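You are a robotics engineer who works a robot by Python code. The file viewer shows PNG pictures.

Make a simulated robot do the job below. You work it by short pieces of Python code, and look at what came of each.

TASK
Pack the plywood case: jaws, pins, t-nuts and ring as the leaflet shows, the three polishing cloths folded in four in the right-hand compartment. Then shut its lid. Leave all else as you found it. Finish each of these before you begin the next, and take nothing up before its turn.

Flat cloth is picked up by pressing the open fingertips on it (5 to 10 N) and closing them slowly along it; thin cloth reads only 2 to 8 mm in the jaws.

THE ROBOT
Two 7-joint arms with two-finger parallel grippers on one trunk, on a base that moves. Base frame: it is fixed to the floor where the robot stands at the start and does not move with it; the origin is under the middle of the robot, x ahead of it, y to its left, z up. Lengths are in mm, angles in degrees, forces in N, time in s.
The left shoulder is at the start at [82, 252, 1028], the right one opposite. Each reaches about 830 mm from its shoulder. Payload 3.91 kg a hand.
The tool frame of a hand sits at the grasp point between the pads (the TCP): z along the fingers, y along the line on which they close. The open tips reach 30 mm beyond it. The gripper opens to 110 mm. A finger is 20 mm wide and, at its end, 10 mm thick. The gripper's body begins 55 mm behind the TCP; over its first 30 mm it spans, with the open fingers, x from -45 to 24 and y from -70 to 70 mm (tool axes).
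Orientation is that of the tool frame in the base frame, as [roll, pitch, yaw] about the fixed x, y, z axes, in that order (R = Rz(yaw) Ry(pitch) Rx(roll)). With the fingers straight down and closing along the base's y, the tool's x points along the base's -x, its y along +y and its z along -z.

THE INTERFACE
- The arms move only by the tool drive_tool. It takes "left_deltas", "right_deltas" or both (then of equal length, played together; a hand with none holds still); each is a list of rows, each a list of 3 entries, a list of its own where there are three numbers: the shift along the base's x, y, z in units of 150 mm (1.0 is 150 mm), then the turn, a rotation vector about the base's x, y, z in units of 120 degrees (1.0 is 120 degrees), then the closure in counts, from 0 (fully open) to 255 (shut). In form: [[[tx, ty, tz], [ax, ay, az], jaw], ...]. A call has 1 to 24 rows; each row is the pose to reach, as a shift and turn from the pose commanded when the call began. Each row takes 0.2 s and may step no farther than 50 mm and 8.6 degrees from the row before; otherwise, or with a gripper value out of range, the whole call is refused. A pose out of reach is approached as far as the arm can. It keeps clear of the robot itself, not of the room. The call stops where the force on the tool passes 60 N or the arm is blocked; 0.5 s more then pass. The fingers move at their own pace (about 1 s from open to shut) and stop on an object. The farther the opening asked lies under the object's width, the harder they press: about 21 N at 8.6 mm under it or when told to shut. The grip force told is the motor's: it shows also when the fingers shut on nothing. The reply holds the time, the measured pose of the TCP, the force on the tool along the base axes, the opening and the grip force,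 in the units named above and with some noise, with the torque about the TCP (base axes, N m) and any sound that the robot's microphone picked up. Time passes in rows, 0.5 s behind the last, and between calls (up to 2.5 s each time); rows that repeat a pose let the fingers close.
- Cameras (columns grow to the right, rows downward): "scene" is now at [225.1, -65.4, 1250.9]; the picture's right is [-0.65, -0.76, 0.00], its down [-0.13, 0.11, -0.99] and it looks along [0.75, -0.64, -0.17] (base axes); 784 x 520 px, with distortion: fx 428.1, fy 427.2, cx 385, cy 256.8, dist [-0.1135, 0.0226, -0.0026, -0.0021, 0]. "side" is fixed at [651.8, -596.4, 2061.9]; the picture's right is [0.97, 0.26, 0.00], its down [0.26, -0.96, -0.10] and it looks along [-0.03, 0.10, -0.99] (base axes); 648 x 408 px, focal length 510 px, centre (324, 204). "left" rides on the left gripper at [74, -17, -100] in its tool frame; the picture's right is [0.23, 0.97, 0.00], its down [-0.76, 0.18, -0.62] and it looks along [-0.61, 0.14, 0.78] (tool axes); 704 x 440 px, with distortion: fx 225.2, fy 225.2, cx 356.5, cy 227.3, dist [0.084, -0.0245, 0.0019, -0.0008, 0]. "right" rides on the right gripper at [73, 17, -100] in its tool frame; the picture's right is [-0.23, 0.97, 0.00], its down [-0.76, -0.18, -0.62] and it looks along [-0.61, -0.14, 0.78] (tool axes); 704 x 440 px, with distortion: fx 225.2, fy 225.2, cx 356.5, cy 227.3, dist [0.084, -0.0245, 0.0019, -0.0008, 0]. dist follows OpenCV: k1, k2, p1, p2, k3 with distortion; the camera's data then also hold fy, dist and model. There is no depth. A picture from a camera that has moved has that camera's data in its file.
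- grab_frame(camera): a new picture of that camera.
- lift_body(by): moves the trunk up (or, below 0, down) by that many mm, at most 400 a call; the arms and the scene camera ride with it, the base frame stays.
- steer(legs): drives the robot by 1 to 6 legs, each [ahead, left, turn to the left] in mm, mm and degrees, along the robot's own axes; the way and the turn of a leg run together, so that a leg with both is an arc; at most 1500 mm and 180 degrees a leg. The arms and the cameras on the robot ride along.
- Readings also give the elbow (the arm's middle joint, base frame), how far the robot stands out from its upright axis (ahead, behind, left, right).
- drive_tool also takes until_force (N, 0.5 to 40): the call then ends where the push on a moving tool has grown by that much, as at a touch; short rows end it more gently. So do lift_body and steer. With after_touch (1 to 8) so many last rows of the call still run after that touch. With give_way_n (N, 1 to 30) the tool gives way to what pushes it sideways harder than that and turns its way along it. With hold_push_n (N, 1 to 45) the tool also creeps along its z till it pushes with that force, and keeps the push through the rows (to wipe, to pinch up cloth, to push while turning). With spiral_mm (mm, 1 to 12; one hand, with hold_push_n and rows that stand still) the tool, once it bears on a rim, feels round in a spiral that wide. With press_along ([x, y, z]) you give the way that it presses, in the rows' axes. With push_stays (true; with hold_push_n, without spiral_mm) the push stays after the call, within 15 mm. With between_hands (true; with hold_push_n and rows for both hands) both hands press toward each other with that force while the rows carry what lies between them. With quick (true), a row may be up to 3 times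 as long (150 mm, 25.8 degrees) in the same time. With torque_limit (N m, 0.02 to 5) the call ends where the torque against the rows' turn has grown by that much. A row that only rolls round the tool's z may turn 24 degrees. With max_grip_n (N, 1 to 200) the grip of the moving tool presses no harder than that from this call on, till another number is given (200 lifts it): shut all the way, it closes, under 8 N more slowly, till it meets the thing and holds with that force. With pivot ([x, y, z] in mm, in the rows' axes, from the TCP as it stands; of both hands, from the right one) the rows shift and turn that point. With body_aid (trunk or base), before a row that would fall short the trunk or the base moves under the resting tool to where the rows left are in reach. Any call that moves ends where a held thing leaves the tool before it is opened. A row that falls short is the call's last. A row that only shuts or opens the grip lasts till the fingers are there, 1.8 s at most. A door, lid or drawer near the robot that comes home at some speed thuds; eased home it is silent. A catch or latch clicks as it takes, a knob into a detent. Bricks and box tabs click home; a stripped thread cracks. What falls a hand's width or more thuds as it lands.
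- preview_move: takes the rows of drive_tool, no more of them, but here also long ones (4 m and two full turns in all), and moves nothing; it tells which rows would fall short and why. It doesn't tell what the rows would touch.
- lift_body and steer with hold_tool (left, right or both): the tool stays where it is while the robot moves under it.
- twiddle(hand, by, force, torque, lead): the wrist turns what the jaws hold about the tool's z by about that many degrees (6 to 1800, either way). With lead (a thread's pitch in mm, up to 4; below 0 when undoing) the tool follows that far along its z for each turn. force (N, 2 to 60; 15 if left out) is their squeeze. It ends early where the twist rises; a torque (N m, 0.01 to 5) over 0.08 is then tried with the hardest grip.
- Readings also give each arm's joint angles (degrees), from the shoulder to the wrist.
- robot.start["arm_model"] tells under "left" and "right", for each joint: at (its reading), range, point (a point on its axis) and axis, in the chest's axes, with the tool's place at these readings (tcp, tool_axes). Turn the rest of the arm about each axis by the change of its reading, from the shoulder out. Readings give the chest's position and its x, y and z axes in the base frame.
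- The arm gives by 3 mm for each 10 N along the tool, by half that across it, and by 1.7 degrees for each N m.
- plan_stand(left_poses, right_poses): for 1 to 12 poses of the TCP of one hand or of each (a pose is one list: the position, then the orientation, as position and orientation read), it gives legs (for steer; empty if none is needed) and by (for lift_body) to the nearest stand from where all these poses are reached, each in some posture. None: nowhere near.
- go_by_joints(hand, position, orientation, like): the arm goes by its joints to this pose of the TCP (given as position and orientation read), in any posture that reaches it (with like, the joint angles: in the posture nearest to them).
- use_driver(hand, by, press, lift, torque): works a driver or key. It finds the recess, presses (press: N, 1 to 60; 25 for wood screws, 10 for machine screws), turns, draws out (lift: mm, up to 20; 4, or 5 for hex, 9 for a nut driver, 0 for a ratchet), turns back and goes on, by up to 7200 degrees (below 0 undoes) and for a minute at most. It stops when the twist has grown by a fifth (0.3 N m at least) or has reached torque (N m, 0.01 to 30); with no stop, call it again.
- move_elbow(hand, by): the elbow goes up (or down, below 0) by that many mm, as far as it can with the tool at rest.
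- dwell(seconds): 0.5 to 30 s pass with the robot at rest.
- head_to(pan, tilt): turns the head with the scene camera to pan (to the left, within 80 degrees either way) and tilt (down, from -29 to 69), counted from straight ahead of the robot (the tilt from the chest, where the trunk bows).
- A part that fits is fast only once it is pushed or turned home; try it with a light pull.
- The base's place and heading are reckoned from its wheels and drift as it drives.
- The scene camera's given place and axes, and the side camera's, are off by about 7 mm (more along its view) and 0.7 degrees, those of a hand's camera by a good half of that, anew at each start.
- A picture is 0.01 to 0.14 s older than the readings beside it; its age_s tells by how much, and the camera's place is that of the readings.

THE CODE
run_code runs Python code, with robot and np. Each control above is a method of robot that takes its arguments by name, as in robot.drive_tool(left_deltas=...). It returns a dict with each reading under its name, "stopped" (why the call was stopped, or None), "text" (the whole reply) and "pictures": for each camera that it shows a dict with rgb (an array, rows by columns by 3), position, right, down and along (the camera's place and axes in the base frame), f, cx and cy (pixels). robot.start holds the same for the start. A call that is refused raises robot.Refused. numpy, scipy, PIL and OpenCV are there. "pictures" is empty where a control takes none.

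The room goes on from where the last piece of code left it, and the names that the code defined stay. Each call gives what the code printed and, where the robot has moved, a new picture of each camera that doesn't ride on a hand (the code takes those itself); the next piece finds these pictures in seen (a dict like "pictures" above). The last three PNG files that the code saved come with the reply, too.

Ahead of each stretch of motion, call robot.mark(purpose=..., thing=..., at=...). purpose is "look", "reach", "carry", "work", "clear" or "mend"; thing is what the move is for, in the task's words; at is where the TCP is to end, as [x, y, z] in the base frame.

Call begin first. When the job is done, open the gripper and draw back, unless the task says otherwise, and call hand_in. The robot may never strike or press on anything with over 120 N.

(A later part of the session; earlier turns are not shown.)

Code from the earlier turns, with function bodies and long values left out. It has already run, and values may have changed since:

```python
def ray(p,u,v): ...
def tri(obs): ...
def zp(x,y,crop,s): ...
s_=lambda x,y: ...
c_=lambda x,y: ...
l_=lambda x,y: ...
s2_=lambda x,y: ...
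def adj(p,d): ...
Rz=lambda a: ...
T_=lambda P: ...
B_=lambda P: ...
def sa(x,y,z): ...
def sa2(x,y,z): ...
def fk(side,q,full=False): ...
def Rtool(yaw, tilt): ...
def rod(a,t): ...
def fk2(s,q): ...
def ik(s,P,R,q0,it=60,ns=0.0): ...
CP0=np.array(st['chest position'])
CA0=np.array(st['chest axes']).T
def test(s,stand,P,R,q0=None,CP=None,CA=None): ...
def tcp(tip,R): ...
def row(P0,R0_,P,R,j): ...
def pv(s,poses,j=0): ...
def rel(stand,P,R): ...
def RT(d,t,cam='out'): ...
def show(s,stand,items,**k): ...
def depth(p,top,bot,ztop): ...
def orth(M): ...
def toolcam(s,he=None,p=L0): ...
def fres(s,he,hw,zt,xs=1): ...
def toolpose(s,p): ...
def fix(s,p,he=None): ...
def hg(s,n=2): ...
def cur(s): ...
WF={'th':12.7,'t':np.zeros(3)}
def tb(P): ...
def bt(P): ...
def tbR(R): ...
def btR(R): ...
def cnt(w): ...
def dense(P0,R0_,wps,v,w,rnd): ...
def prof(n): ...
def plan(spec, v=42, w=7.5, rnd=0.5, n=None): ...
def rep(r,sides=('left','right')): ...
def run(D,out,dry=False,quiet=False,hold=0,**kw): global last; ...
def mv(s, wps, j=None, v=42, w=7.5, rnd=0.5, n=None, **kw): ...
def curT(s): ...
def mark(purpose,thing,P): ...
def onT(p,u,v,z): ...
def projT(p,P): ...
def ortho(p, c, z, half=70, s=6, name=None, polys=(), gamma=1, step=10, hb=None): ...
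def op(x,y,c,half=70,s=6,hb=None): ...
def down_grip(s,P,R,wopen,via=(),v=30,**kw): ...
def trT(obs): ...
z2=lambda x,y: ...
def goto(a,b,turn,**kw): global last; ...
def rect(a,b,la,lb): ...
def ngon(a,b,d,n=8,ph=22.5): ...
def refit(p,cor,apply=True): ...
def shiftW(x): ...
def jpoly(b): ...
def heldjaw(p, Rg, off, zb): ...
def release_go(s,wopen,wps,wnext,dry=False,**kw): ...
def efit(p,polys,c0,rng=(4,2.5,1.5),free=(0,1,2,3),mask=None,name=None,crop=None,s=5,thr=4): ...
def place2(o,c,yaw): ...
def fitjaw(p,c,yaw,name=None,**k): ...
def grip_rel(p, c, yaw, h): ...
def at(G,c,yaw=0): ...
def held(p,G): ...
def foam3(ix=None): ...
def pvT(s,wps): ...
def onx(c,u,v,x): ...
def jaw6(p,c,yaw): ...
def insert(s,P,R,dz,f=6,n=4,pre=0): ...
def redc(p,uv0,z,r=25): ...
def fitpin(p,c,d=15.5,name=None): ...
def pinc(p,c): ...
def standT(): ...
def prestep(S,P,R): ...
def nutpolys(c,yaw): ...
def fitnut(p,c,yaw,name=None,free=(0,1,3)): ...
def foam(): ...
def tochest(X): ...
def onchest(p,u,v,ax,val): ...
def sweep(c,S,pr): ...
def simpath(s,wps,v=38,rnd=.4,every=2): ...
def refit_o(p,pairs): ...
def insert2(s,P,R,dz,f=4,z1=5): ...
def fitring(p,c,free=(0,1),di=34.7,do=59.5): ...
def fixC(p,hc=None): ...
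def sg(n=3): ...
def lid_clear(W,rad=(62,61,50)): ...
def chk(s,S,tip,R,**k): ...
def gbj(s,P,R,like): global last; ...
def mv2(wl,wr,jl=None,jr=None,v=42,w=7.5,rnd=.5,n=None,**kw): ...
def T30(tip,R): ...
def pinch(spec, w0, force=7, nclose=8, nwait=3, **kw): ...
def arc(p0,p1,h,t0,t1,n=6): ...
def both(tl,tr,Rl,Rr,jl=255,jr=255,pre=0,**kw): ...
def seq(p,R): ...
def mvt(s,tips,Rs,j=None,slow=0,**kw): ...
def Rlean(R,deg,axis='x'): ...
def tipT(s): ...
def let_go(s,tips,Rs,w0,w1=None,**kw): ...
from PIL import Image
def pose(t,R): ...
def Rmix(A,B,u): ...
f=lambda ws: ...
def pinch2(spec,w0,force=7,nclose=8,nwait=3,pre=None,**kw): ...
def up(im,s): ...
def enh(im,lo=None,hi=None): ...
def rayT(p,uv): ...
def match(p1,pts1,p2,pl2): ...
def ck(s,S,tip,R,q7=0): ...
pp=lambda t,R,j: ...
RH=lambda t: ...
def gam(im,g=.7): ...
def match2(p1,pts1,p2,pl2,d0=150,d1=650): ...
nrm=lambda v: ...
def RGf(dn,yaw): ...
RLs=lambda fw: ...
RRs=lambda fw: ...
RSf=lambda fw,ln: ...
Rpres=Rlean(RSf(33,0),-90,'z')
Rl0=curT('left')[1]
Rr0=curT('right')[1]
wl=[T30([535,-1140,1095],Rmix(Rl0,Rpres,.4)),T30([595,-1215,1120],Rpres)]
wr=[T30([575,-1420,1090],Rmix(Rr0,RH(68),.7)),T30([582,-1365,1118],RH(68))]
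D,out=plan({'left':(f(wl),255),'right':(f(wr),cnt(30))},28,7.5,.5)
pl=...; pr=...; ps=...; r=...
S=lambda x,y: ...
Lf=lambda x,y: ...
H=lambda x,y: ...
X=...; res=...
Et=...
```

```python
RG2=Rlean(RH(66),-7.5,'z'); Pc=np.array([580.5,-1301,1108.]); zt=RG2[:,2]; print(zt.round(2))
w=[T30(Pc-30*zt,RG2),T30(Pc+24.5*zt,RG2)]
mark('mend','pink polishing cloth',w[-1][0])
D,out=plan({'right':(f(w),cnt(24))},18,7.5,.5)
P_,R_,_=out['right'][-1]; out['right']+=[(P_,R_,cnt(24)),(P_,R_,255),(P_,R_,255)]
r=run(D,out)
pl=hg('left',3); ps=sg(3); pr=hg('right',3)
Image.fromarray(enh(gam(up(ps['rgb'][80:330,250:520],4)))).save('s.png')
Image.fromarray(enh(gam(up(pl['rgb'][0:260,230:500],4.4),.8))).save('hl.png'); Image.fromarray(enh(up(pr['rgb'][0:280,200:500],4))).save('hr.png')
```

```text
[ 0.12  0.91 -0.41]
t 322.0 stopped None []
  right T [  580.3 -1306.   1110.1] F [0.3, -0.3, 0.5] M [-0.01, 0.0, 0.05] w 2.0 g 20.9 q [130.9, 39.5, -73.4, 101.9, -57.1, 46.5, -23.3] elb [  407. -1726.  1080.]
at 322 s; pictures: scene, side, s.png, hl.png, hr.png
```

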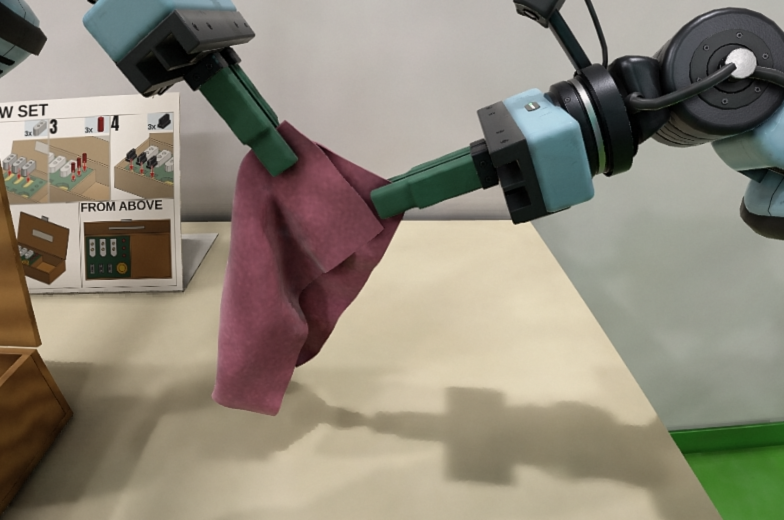

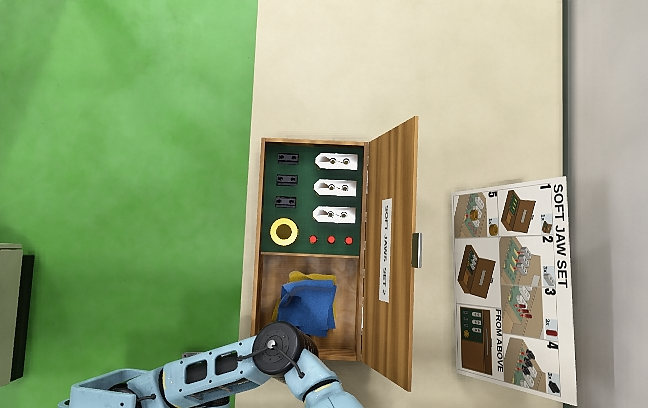

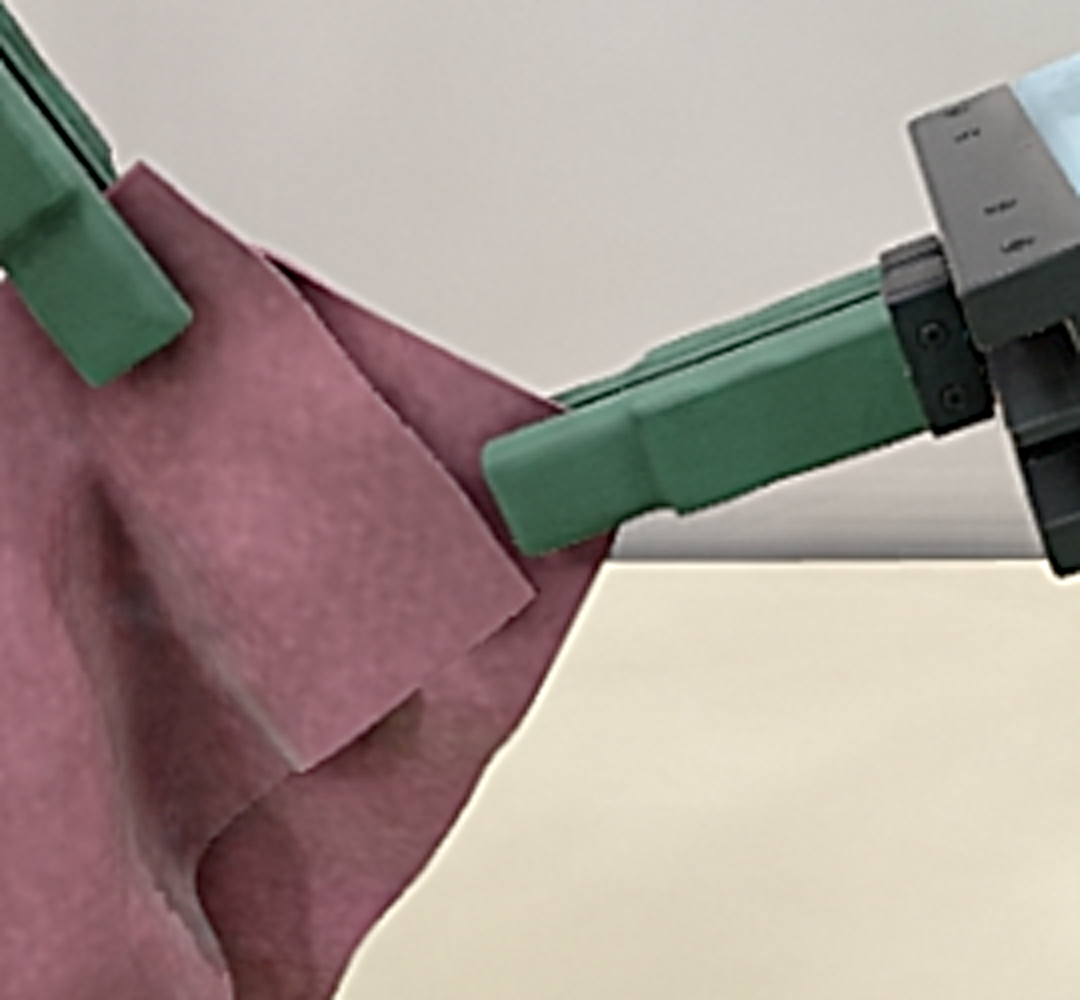

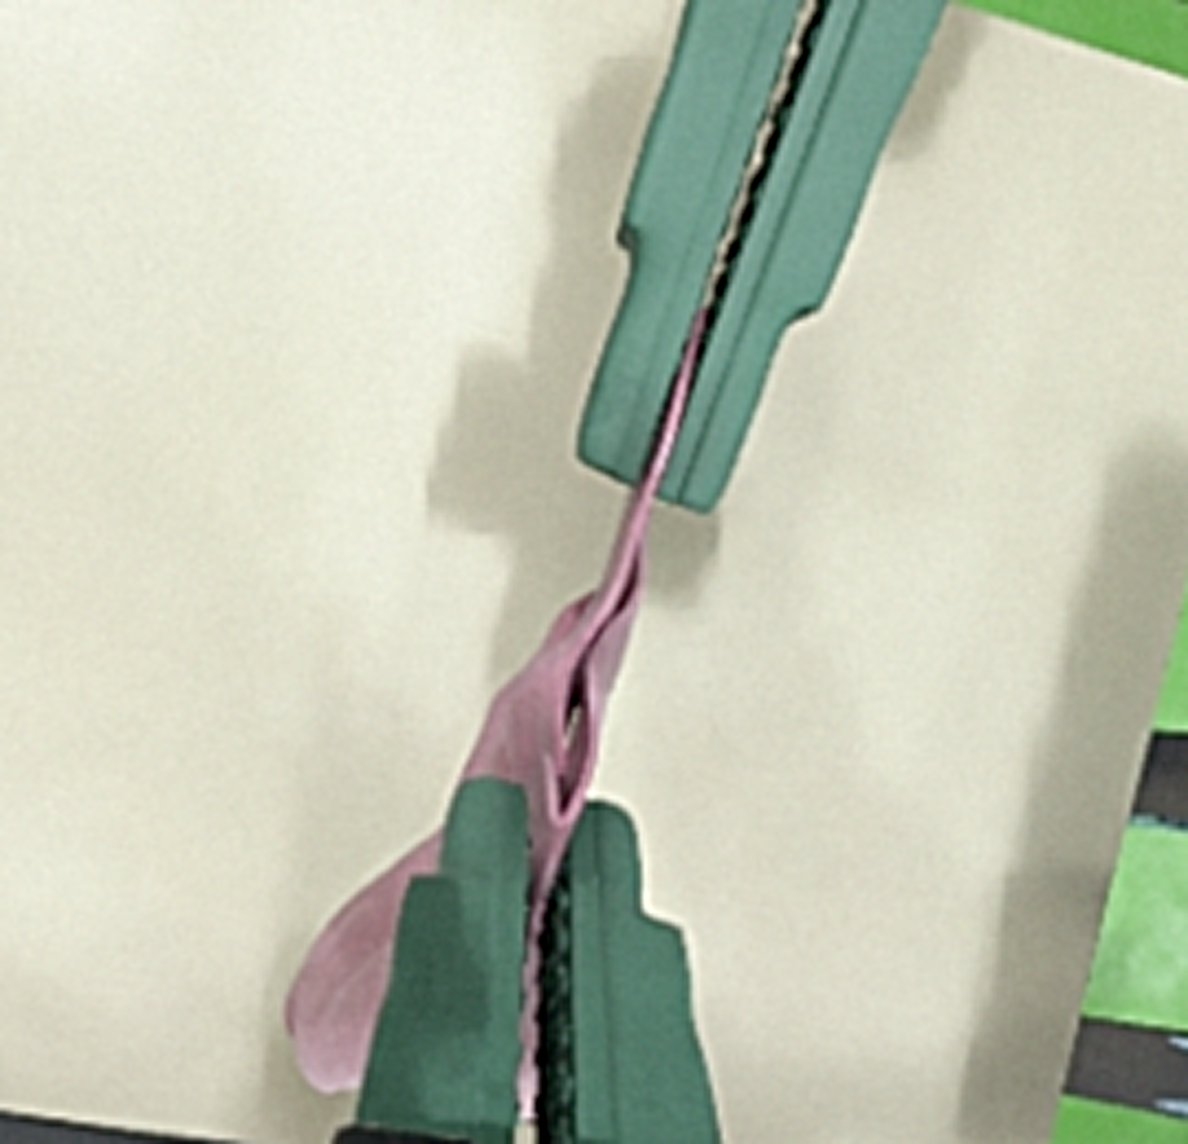

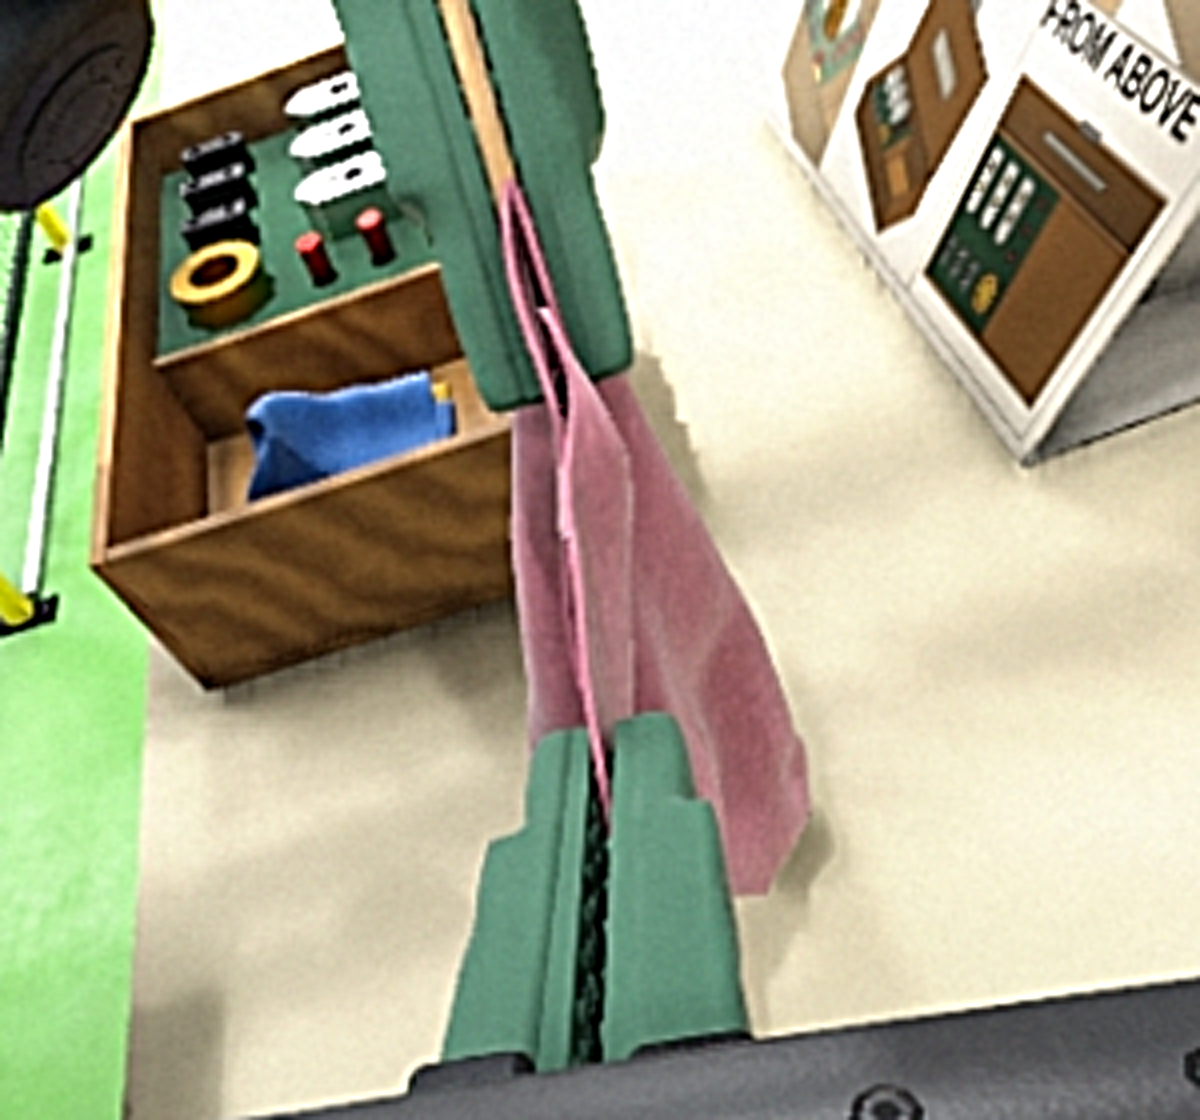

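```python
RRh=Rlean(RT(90,12),-22,'y'); RHl=lambda t:RT(-90,t)
tl=tipT('left')[0]; Rl0=curT('left')[1]; tr=tipT('right')[0]; Rr0=curT('right')[1]
wl=[T30(tl-30*Rl0[:,2],Rl0),T30([560,-1200,1100],Rmix(Rl0,RHl(60),.6)),T30([535,-1270,1010],RHl(60))]
wr=[T30([575,-1340,1140],Rmix(Rr0,RRh,.45)),T30([570,-1400,1195],RRh)]
simpath('left',wl,every=2); simpath('right',wr,every=3)
D,out=plan({'left':(f(wl),cnt(44)),'right':(f(wr),255)},28,7.5,.5)
for s in out: out[s]=[(D[s][0],D[s][1],out[s][0][2])]*2+out[s]
for l,r_ in zip(out['left'],out['right']):
    a=l[0]+30*l[1][:,2]; b=r_[0]+30*r_[1][:,2]; cl=l[0]+l[1]@[74,-17,-100]
    print(bt(a).round(),bt(b).round(),'Lcam',bt(cl).round(),'in R frame',(r_[1].T@(cl-r_[0])).round())
r=run(D,out,dry=True)
```

```text
0 [  595. -1195.  1150.] 0 [140.  29. -66.  78. -62.  95. -28.] elb [ 430. -897. 1135.] cam [  613. -1202.  1274.] [143, 93, 151]
2 [  581. -1180.  1149.] 0 [138.  35. -65.  85. -58.  89. -27.] elb [ 417. -865. 1122.] cam [  599. -1173.  1274.] [152, 88, 127]
4 [  556. -1189.  1103.] 0 [126.  43. -61. 100. -58.  74. -26.] elb [ 402. -826. 1064.] cam [  573. -1158.  1223.] [151, 76, 92]
6 [  541. -1228.  1047.] 0 [117.  43. -61. 110. -64.  62. -24.] elb [ 402. -825. 1019.] cam [  558. -1183.  1163.] [139, 78, 106]
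8 [  535. -1244.  1025.] 0 [112.  42. -60. 112. -68.  57. -24.] elb [ 402. -829.  999.] cam [  552. -1194.  1139.] [133, 78, 113]
0 [  579. -1308.  1113.] 0 [129.  39. -69. 102. -61.  50. -21.] elb [  410. -1723.  1072.] cam [  587. -1370.  1222.] [683, 535, 386]
3 [  572. -1345.  1147.] 0 [134.  36. -62.  98. -69.  73. -17.] elb [  412. -1712.  1101.] cam [  569. -1373.  1270.] [683, 545, 415]
6 [  565. -1379.  1186.] 0 [145.  32. -64.  92. -73.  92. -21.] elb [  406. -1692.  1156.] cam [  549. -1365.  1310.] [682, 546, 437]
9 [  559. -1404.  1220.] 0 [156.  29. -70.  86. -75. 103. -27.] elb [  388. -1673.  1208.] cam [  534. -1356.  1333.] [682, 544, 452]
10 [  559. -1406.  1222.] 0 [157.  29. -71.  86. -75. 104. -28.] elb [  386. -1672.  1212.] cam [  532. -1355.  1334.] [682, 543, 454]
[  595. -1215.  1119.] [  584. -1278.  1098.] Lcam [  613. -1206.  1269.] in R frame [187.  19.  30.]
[  595. -1215.  1119.] [  584. -1278.  1098.] Lcam [  613. -1206.  1269.] in R frame [187.  19.  30.]
[  595. -1212.  1123.] [  583. -1281.  1100.] Lcam [  613. -1203.  1272.] in R frame [190.  20.  31.]
[  594. -1205.  1133.] [  582. -1291.  1106.] Lcam [  612. -1195.  1282.] in R frame [201.  23.  33.]
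[  586. -1200.  1132.] [  579. -1307.  1117.] Lcam [  604. -1180.  1281.] in R frame [206.  21.  43.]
[  573. -1200.  1117.] [  577. -1323.  1128.] Lcam [  591. -1165.  1262.] in R frame [204.  11.  62.]
[  562. -1204.  1099.] [  575. -1338.  1139.] Lcam [  579. -1155.  1240.] in R frame [203.  -0.  79.]
[  555. -1215.  1080.] [  574. -1351.  1150.] Lcam [  572. -1160.  1219.] in R frame [196.  -6.  87.]
[  549. -1230.  1062.] [  573. -1364.  1162.] Lcam [  567. -1169.  1198.] in R frame [189. -12.  93.]
[  544. -1244.  1043.] [  572. -1377.  1173.] Lcam [  561. -1178.  1177.] in R frame [185. -20. 101.]
[  539. -1259.  1025.] [  571. -1390.  1185.] Lcam [  556. -1187.  1156.] in R frame [187. -29. 110.]
[  536. -1267.  1014.] [  570. -1397.  1193.] Lcam [  553. -1193.  1143.] in R frame [190. -35. 115.]
[  535. -1270.  1010.] [  570. -1400.  1195.] Lcam [  552. -1194.  1139.] in R frame [192. -38. 117.]
13 rows: every row is in reach
at 322 s; pictures: scene, side
```

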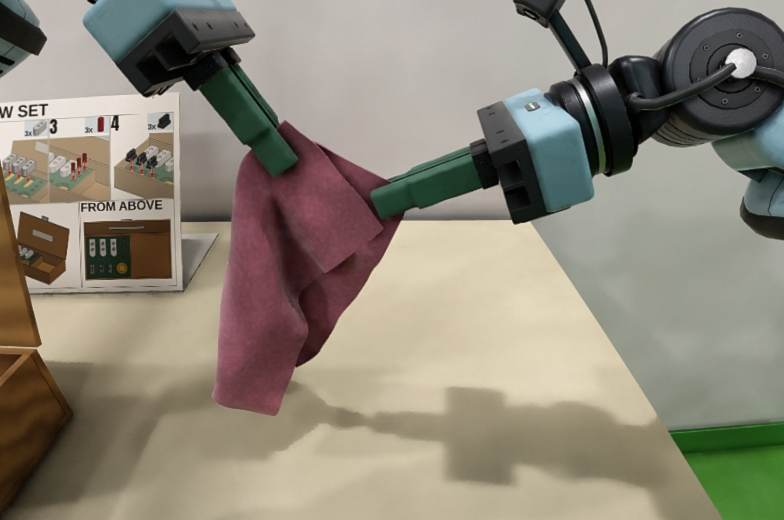

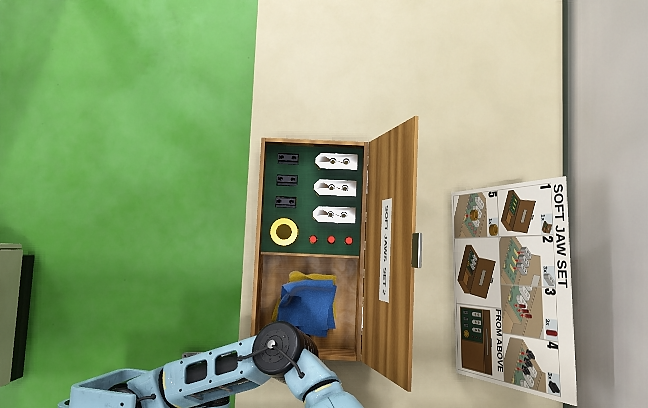

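```python
mark('mend','pink polishing cloth',curT('right')[0]+[0,0,110])
last=robot.lift_body(by=110); rep(last,('left','right')); print(last['chest position'],last['chest axes'],last['stands out'],standT())
tl=tipT('left')[0]; Rl0=curT('left')[1]; tr=tipT('right')[0]; Rr0=curT('right')[1]
RRh=Rlean(RT(90,10),-10,'y')
wl=[T30(tl-30*Rl0[:,2],Rl0),T30([560,-1190,1180],Rmix(Rl0,RHl(58),.6)),T30([535,-1270,1070],RHl(58))]
wr=[T30([578,-1340,1225],Rmix(Rr0,RRh,.45)),T30([575,-1400,1245],RRh)]
simpath('left',wl,every=2); simpath('right',wr,every=3)
D,out=plan({'left':(f(wl),cnt(44)),'right':(f(wr),255)},28,7.5,.5)
for s in out: out[s]=[(D[s][0],D[s][1],out[s][0][2])]*2+out[s]
r=run(D,out,dry=True)
```

```text
t 324.1 stopped None []
  left T [  595.5 -1196.9  1253.2] F [-0.2, -0.3, -0.8] M [-0.01, -0.04, 0.03] w 4.0 g 2.5 q [126.0, 23.5, -55.0, 73.8, -72.1, 101.5, -28.3] elb [ 429. -922. 1217.]
  right T [  581.1 -1306.5  1219.5] F [0.8, -0.2, 0.6] M [-0.02, 0.02, 0.08] w 2.0 g 20.4 q [110.1, 32.4, -54.5, 97.2, -70.2, 59.5, -19.5] elb [  411. -1694.  1131.]
[409.1, -1217.6, 1151.2] [[0.8712, 0.2135, -0.4421], [-0.2381, 0.9712, 0.0], [0.4294, 0.1053, 0.8969]] [590.0, 290.0, 440.0, 490.0] (57.10702890384262, -1286.0343835542992, -0.43022716504925107)
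0 [  594. -1194.  1260.] 0 [132.  26. -65.  73. -65.  97. -30.] elb [ 417. -911. 1242.] cam [  612. -1201.  1384.] [184, 158, 209]
2 [  582. -1177.  1251.] 0 [132.  34. -69.  80. -58.  89. -32.] elb [ 399. -871. 1237.] cam [  600. -1172.  1375.] [200, 157, 186]
4 [  558. -1175.  1191.] 0 [121.  44. -67.  97. -57.  74. -32.] elb [ 379. -822. 1179.] cam [  576. -1149.  1313.] [204, 118, 138]
6 [  546. -1211.  1136.] 0 [112.  44. -67. 105. -61.  63. -31.] elb [ 380. -821. 1140.] cam [  563. -1174.  1254.] [192, 101, 120]
8 [  536. -1241.  1091.] 0 [105.  43. -68. 109. -67.  55. -30.] elb [ 382. -827. 1108.] cam [  553. -1196.  1207.] [181, 103, 126]
9 [  535. -1245.  1086.] 0 [104.  42. -68. 109. -67.  54. -30.] elb [ 383. -829. 1102.] cam [  552. -1198.  1202.] [180, 103, 128]
0 [  580. -1309.  1222.] 0 [111.  33. -55.  97. -70.  61. -20.] elb [  410. -1696.  1139.] cam [  588. -1370.  1331.] [698, 538, 396]
3 [  575. -1350.  1243.] 0 [125.  33. -62.  91. -68.  78. -21.] elb [  404. -1696.  1206.] cam [  580. -1371.  1366.] [704, 557, 431]
6 [  572. -1386.  1263.] 0 [140.  30. -74.  83. -67.  94. -27.] elb [  390. -1677.  1278.] cam [  572. -1358.  1385.] [704, 558, 453]
9 [  570. -1405.  1274.] 0 [149.  27. -83.  79. -67. 101. -32.] elb [  376. -1660.  1316.] cam [  567. -1350.  1387.] [703, 552, 461]
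14 rows: every row is in reach
at 325 s; pictures: scene, side
```

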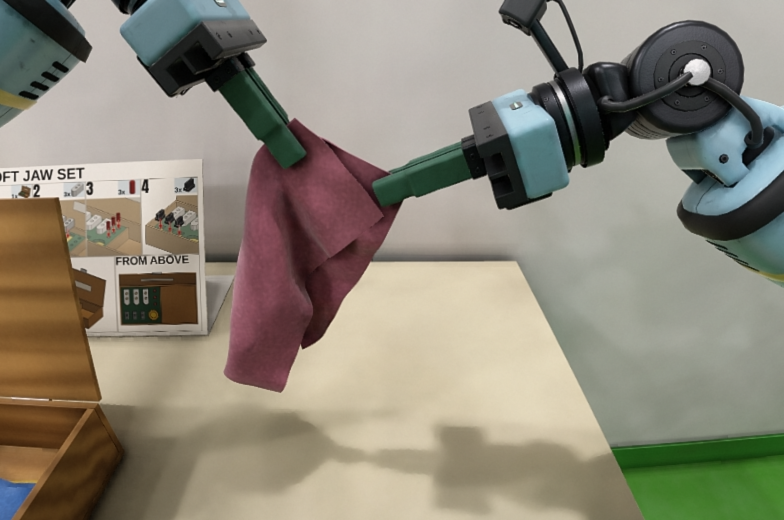

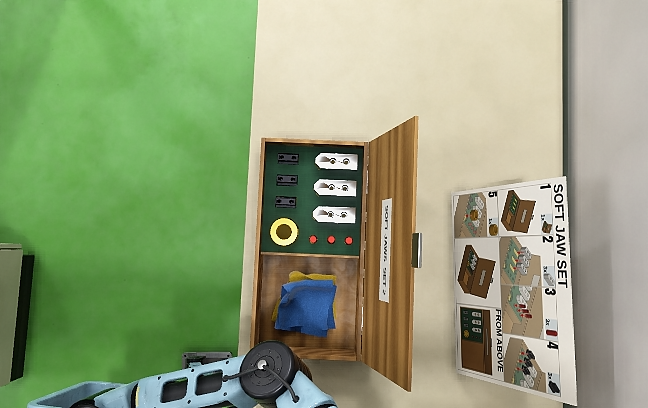

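```python
mark('mend','pink polishing cloth',wr[-1][0])
r=run(D,out)
x_,y_,h_=last['robot x, y, heading']; CP_old,CA_old=CP0.copy(),CA0.copy()
CP0=Rz(-h_)@(np.array(last['chest position'])-[x_,y_,0])-[0,0,WF['t'][2]]; CA0=Rz(-h_)@np.array(last['chest axes']).T; print(CP_old,CP0)
last=robot.dwell(seconds=1.0)
pl=hg('left',4); ps=sg(4); pr=hg('right',4)
Image.fromarray(enh(gam(up(ps['rgb'][60:500,380:660],3)))).save('s.png')
Image.fromarray(enh(up(pl['rgb'],1.8))).save('hl.png'); Image.fromarray(enh(gam(up(pr['rgb'][0:280,200:500],4),.9))).save('hr.png')
```

```text
t 328.2 stopped None []
  left T [  535.5 -1244.5  1086.2] F [0.0, 0.3, -0.8] M [-0.1, -0.02, 0.0] w 44.0 g 0.0 q [91.3, 36.1, -49.9, 108.9, -77.5, 66.3, -26.4] elb [ 386. -855. 1045.]
  right T [  570.2 -1405.9  1274.8] F [-0.5, -0.7, -0.4] M [0.14, -0.06, -0.03] w 2.0 g 21.1 q [144.0, 25.9, -75.5, 78.7, -71.8, 105.9, -30.6] elb [  390. -1656.  1298.]
[  65.8   -0.  1039.7] [  43.54028727    3.38428497 1154.38570831]
at 330 s; pictures: scene, side, s.png, hl.png, hr.png
```

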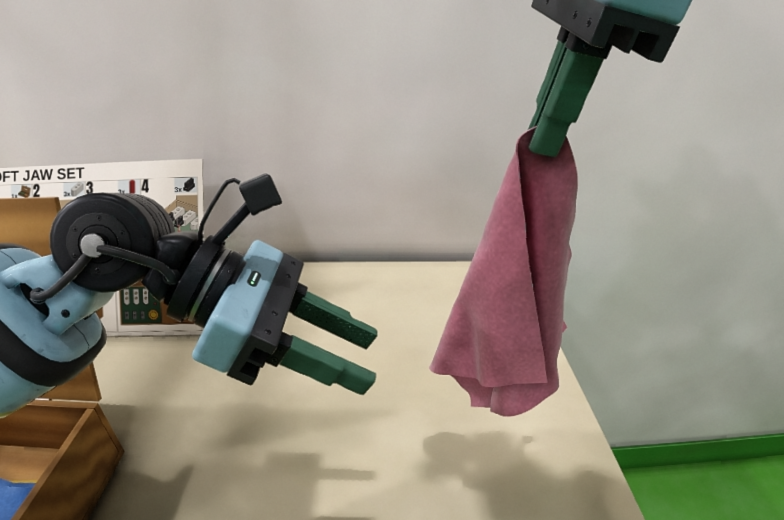

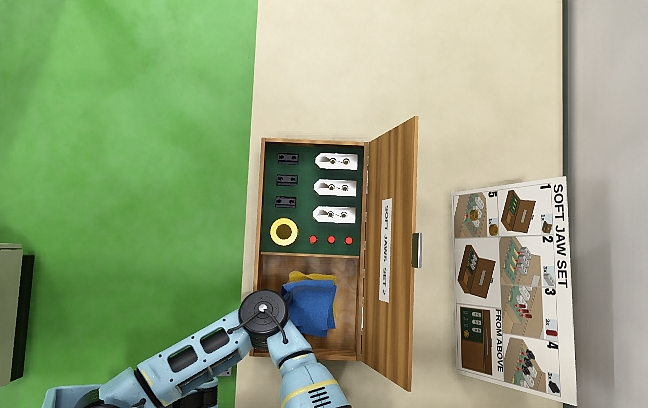

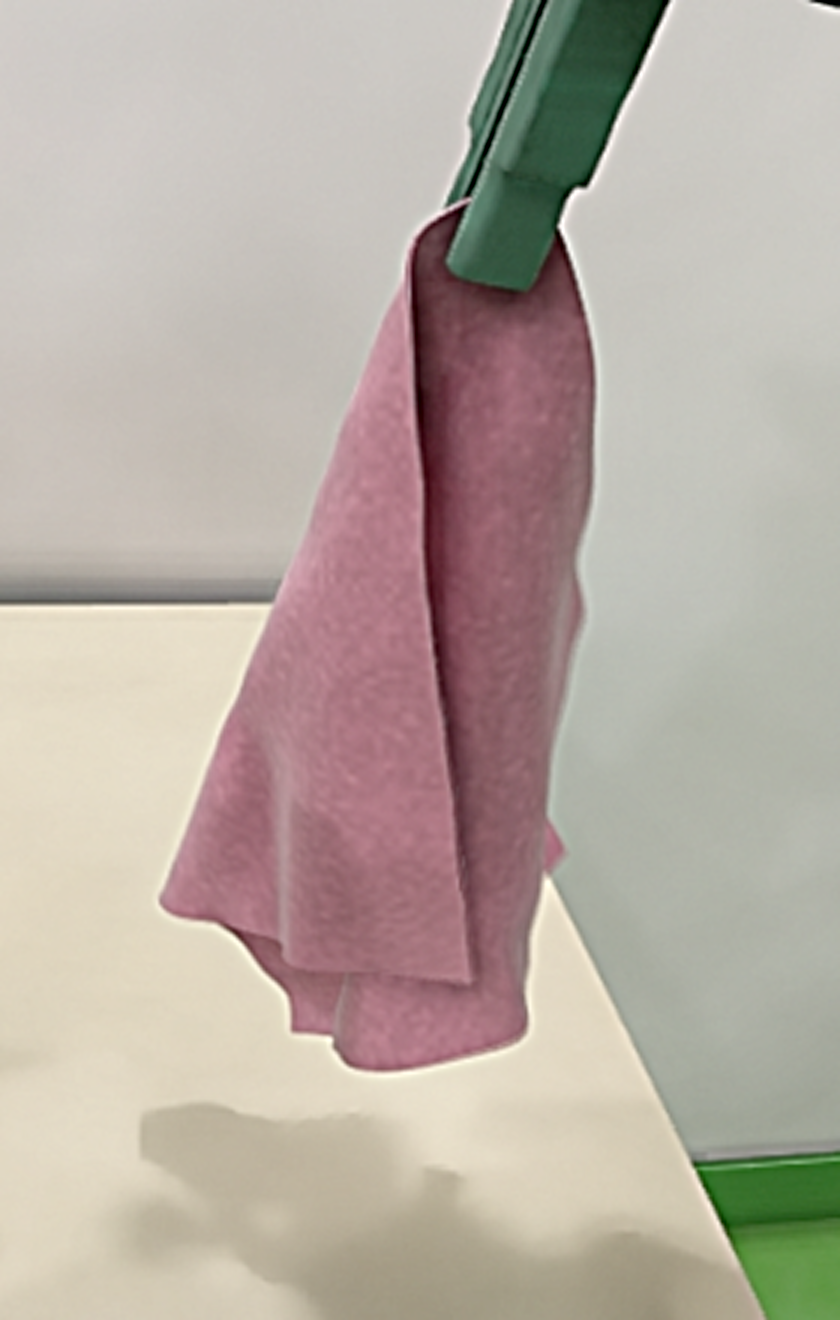

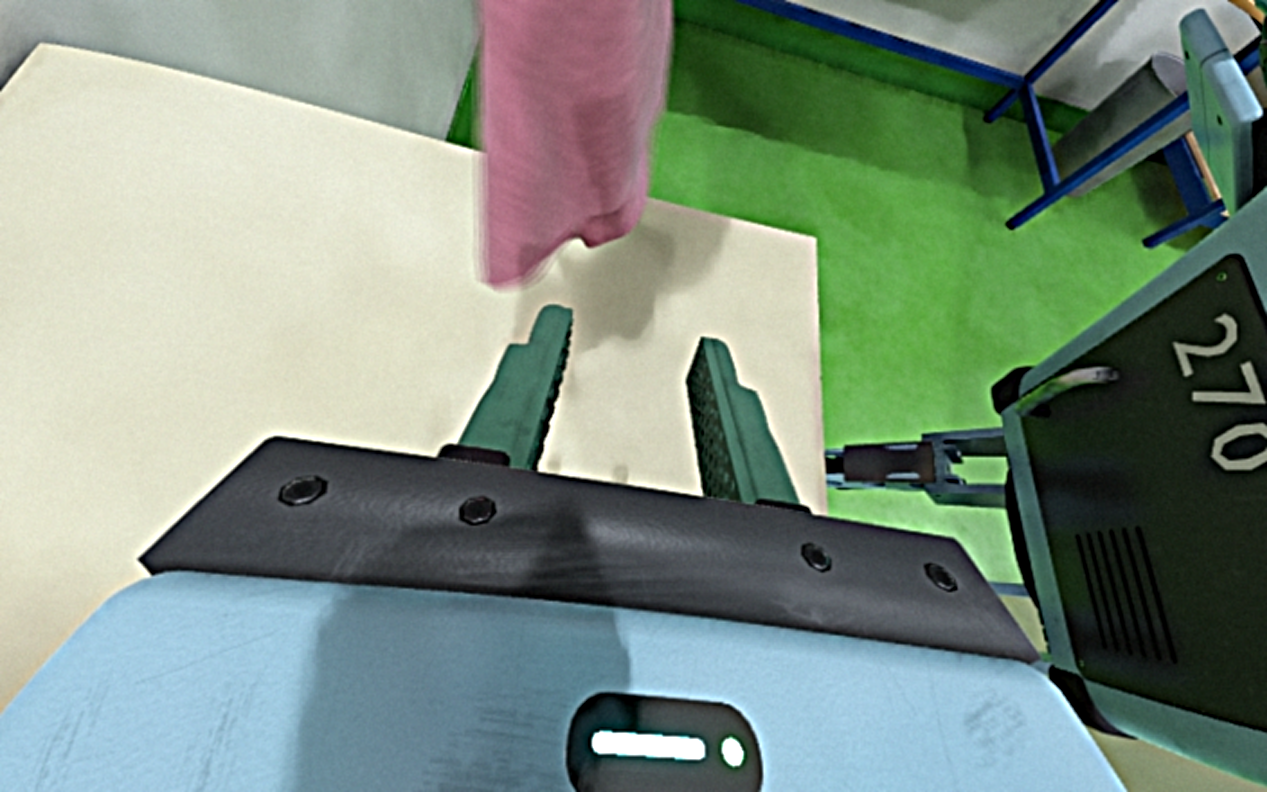

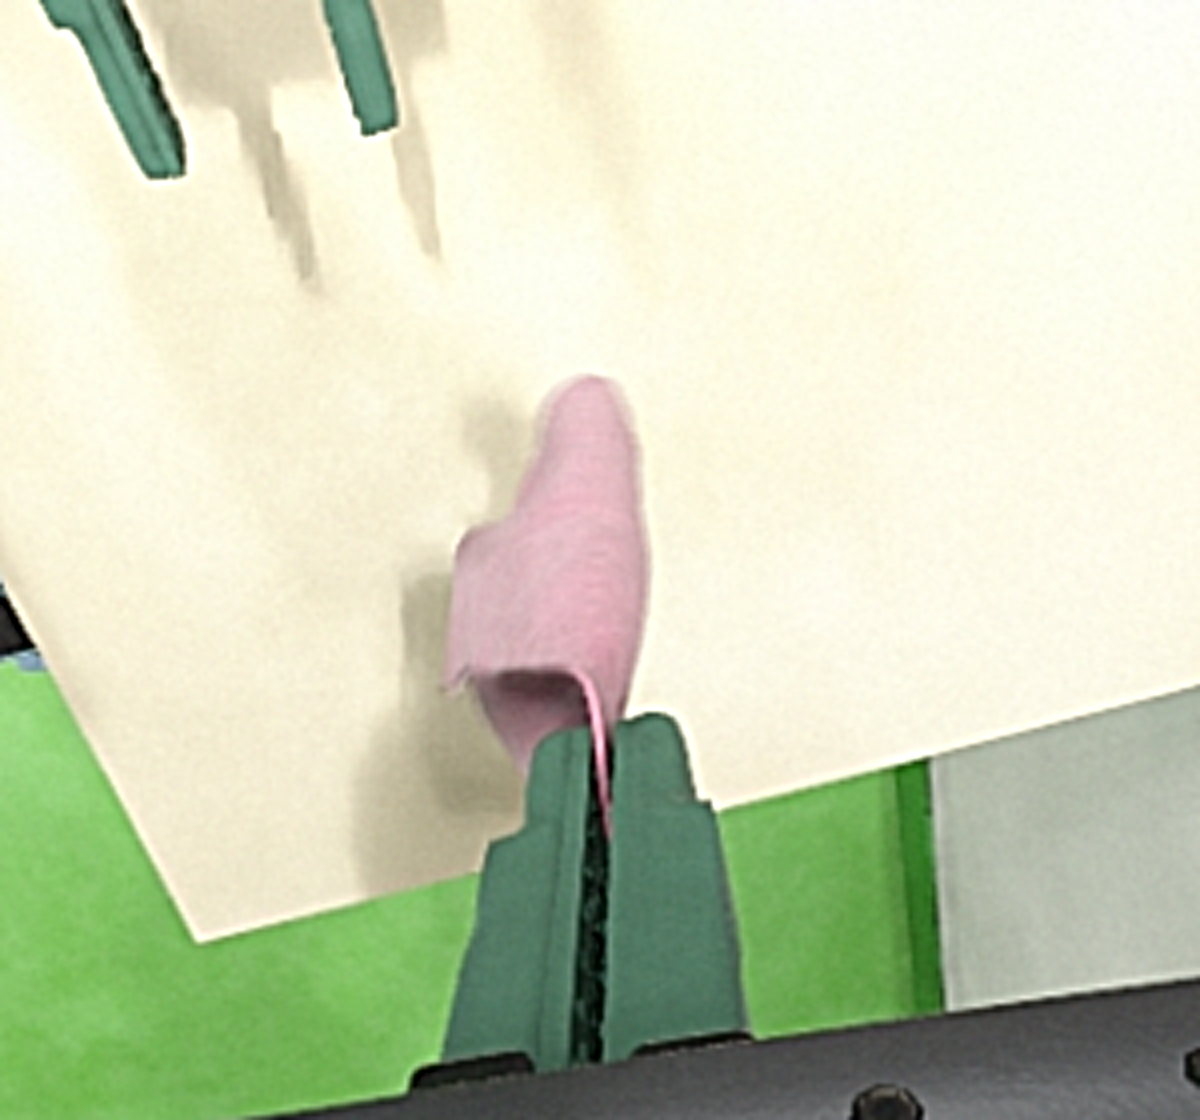

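```python
pl=hg('left',4); ps=sg(4); pr=hg('right',4)
Image.fromarray(enh(gam(up(ps['rgb'][120:440,410:600],4.2)))).save('s.png')
Image.fromarray(enh(up(pl['rgb'][0:200,230:420],6))).save('hl.png'); Image.fromarray(enh(gam(up(pr['rgb'][70:230,280:400],7.5),1.2))).save('hr.png'); print(tipT('right')[0])
```

```text
[  574.86053297 -1399.98355639  1245.73136988]
at 333 s; pictures: s.png, hl.png, hr.png
```

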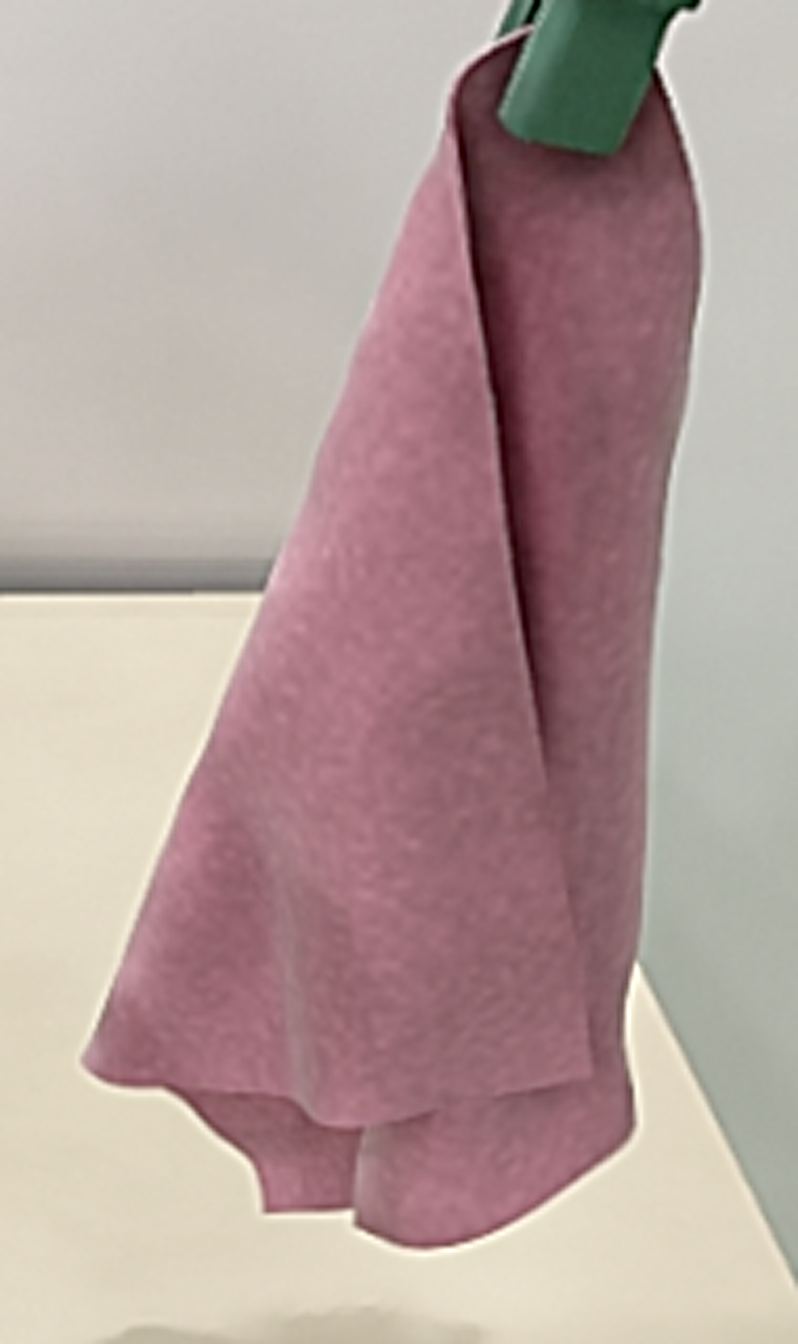

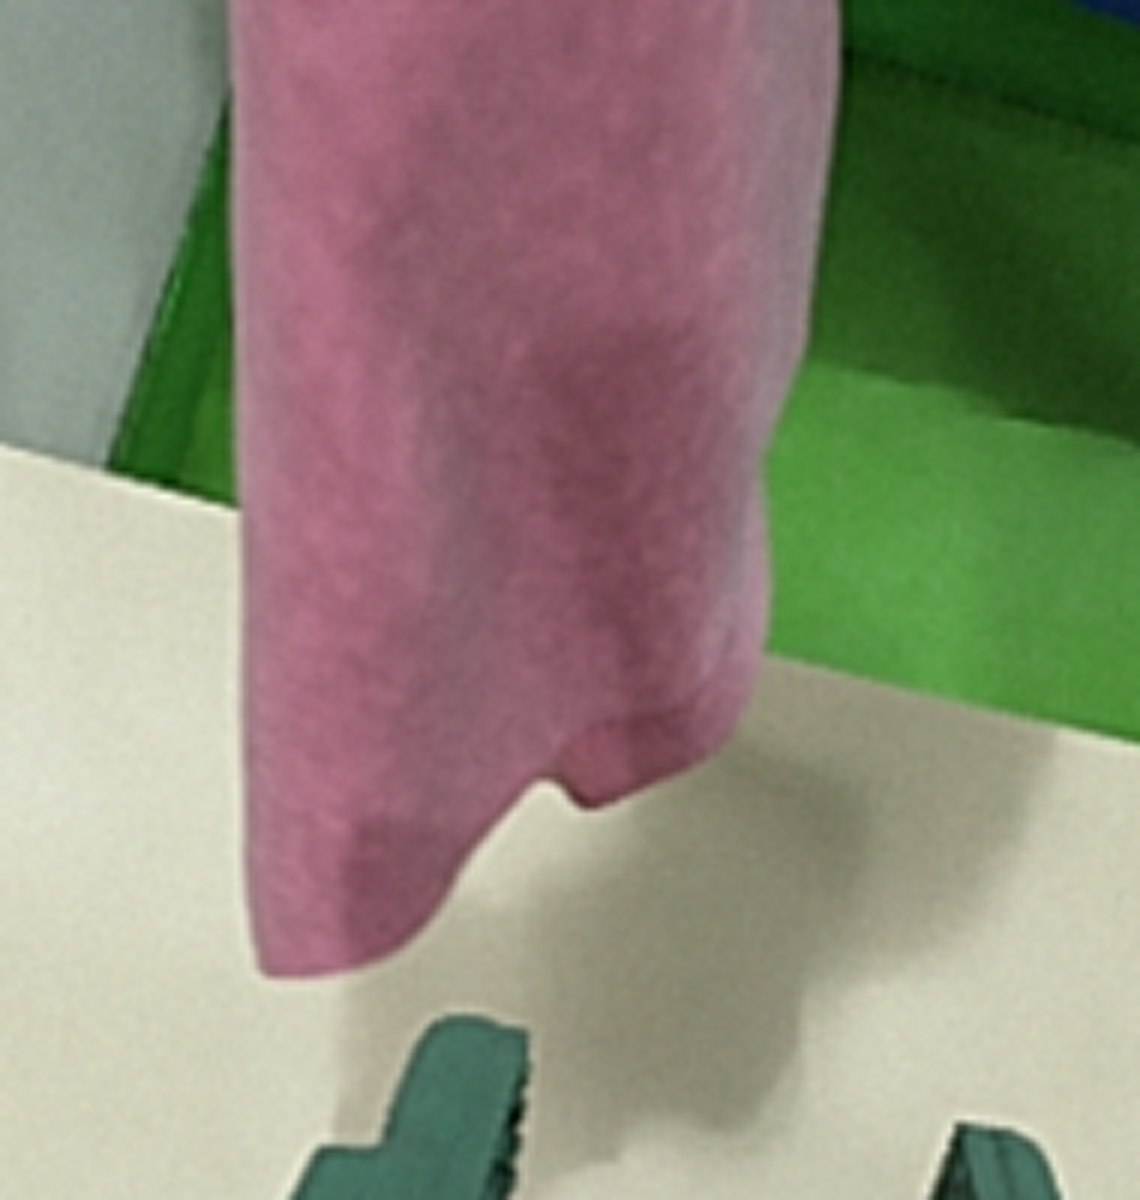

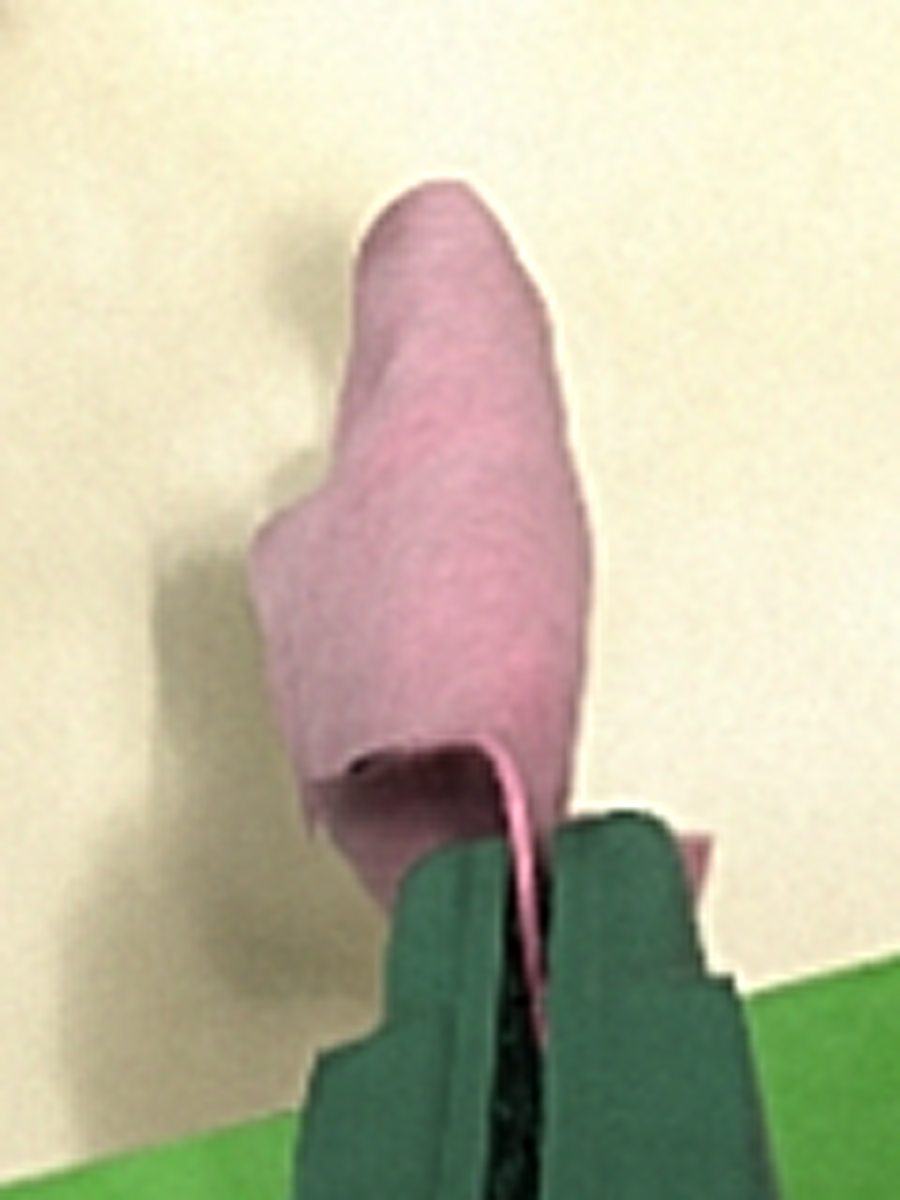

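```python
S=lambda x,y:(410+(x+.5)/4.2-.5,120+(y+.5)/4.2-.5); Lf=lambda x,y:(230+(x+.5)/6-.5,(y+.5)/6-.5); H=lambda x,y:(280+(x+.5)/7.5-.5,70+(y+.5)/7.5-.5)
Pt,Rt=tipT('right'); Pcor=Pt-24*Rt[:,2]
def onsphere(p,uv,C,rad):
    o=bt(np.array(p['position'])); d=bt(np.array(p['position'])+ray(p,*uv))-o; b_=(o-C)@d; c_=(o-C)@(o-C)-rad**2
    return o+d*(-b_+np.sqrt(b_*b_-c_))
X,res=tri([(ps,*S(592,1078)),(pr,*H(312,835))]); print('Q',bt(X).round(1),res,np.linalg.norm(bt(X)-Pcor))
print('D',onsphere(pr,H(710,835),Pcor,228).round(1),onsphere(pr,H(700,895),Pcor,230).round(1),onsphere(pr,H(683,833),Pcor,215).round(1))
X,res=tri([(ps,*S(85,1062)),(pr,*H(440,182))]); print('left lobe',bt(X).round(1),res)
X,res=tri([(ps,*S(330,1125)),(pr,*H(255,545))]); print('front lobe',bt(X).round(1),res)
for x,y in [(590,550),(560,360),(570,780)]: print('far sil',[onsphere(pr,H(x,y),Pcor,r_).round() for r_ in (100,160,220)])
for x,y in [(245,300),(245,700),(260,960)]:
    o=bt(np.array(pl['position'])); d=bt(np.array(pl['position'])+ray(pl,*Lf(x,y)))-o; print('left cam far sil',[(o+d*(b_-o[1])/d[1]).round() for b_ in(-1340,-1380,-1420)])
```

```text
Q [  538.7 -1434.9  1048.8] [0.5 0.5] 224.65152040669645
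D [  616.9 -1455.4  1051.7] [  612.4 -1467.2  1051.8] [  610.1 -1450.2  1062.7]
left lobe [  596.6 -1331.9   996.8] [0.3 0.3]
front lobe [  543.7 -1381.5  1030.3] [1.4 1.4]
far sil [array([  592., -1380.,  1174.]), array([  599., -1388.,  1112.]), array([  605., -1396.,  1052.])]
far sil [array([  592., -1359.,  1182.]), array([  599., -1362.,  1117.]), array([  606., -1364.,  1056.])]
far sil [array([  584., -1407.,  1170.]), array([  588., -1422.,  1111.]), array([  591., -1437.,  1052.])]
left cam far sil [array([  597., -1340.,  1094.]), array([  611., -1380.,  1063.]), array([  625., -1420.,  1033.])]
left cam far sil [array([  606., -1340.,  1041.]), array([  622., -1380.,   995.]), array([  639., -1420.,   949.])]
left cam far sil [array([  614., -1340.,   979.]), array([  632., -1380.,   915.]), array([  651., -1420.,   852.])]
at 333 s; pictures: none, as the robot has not moved
```

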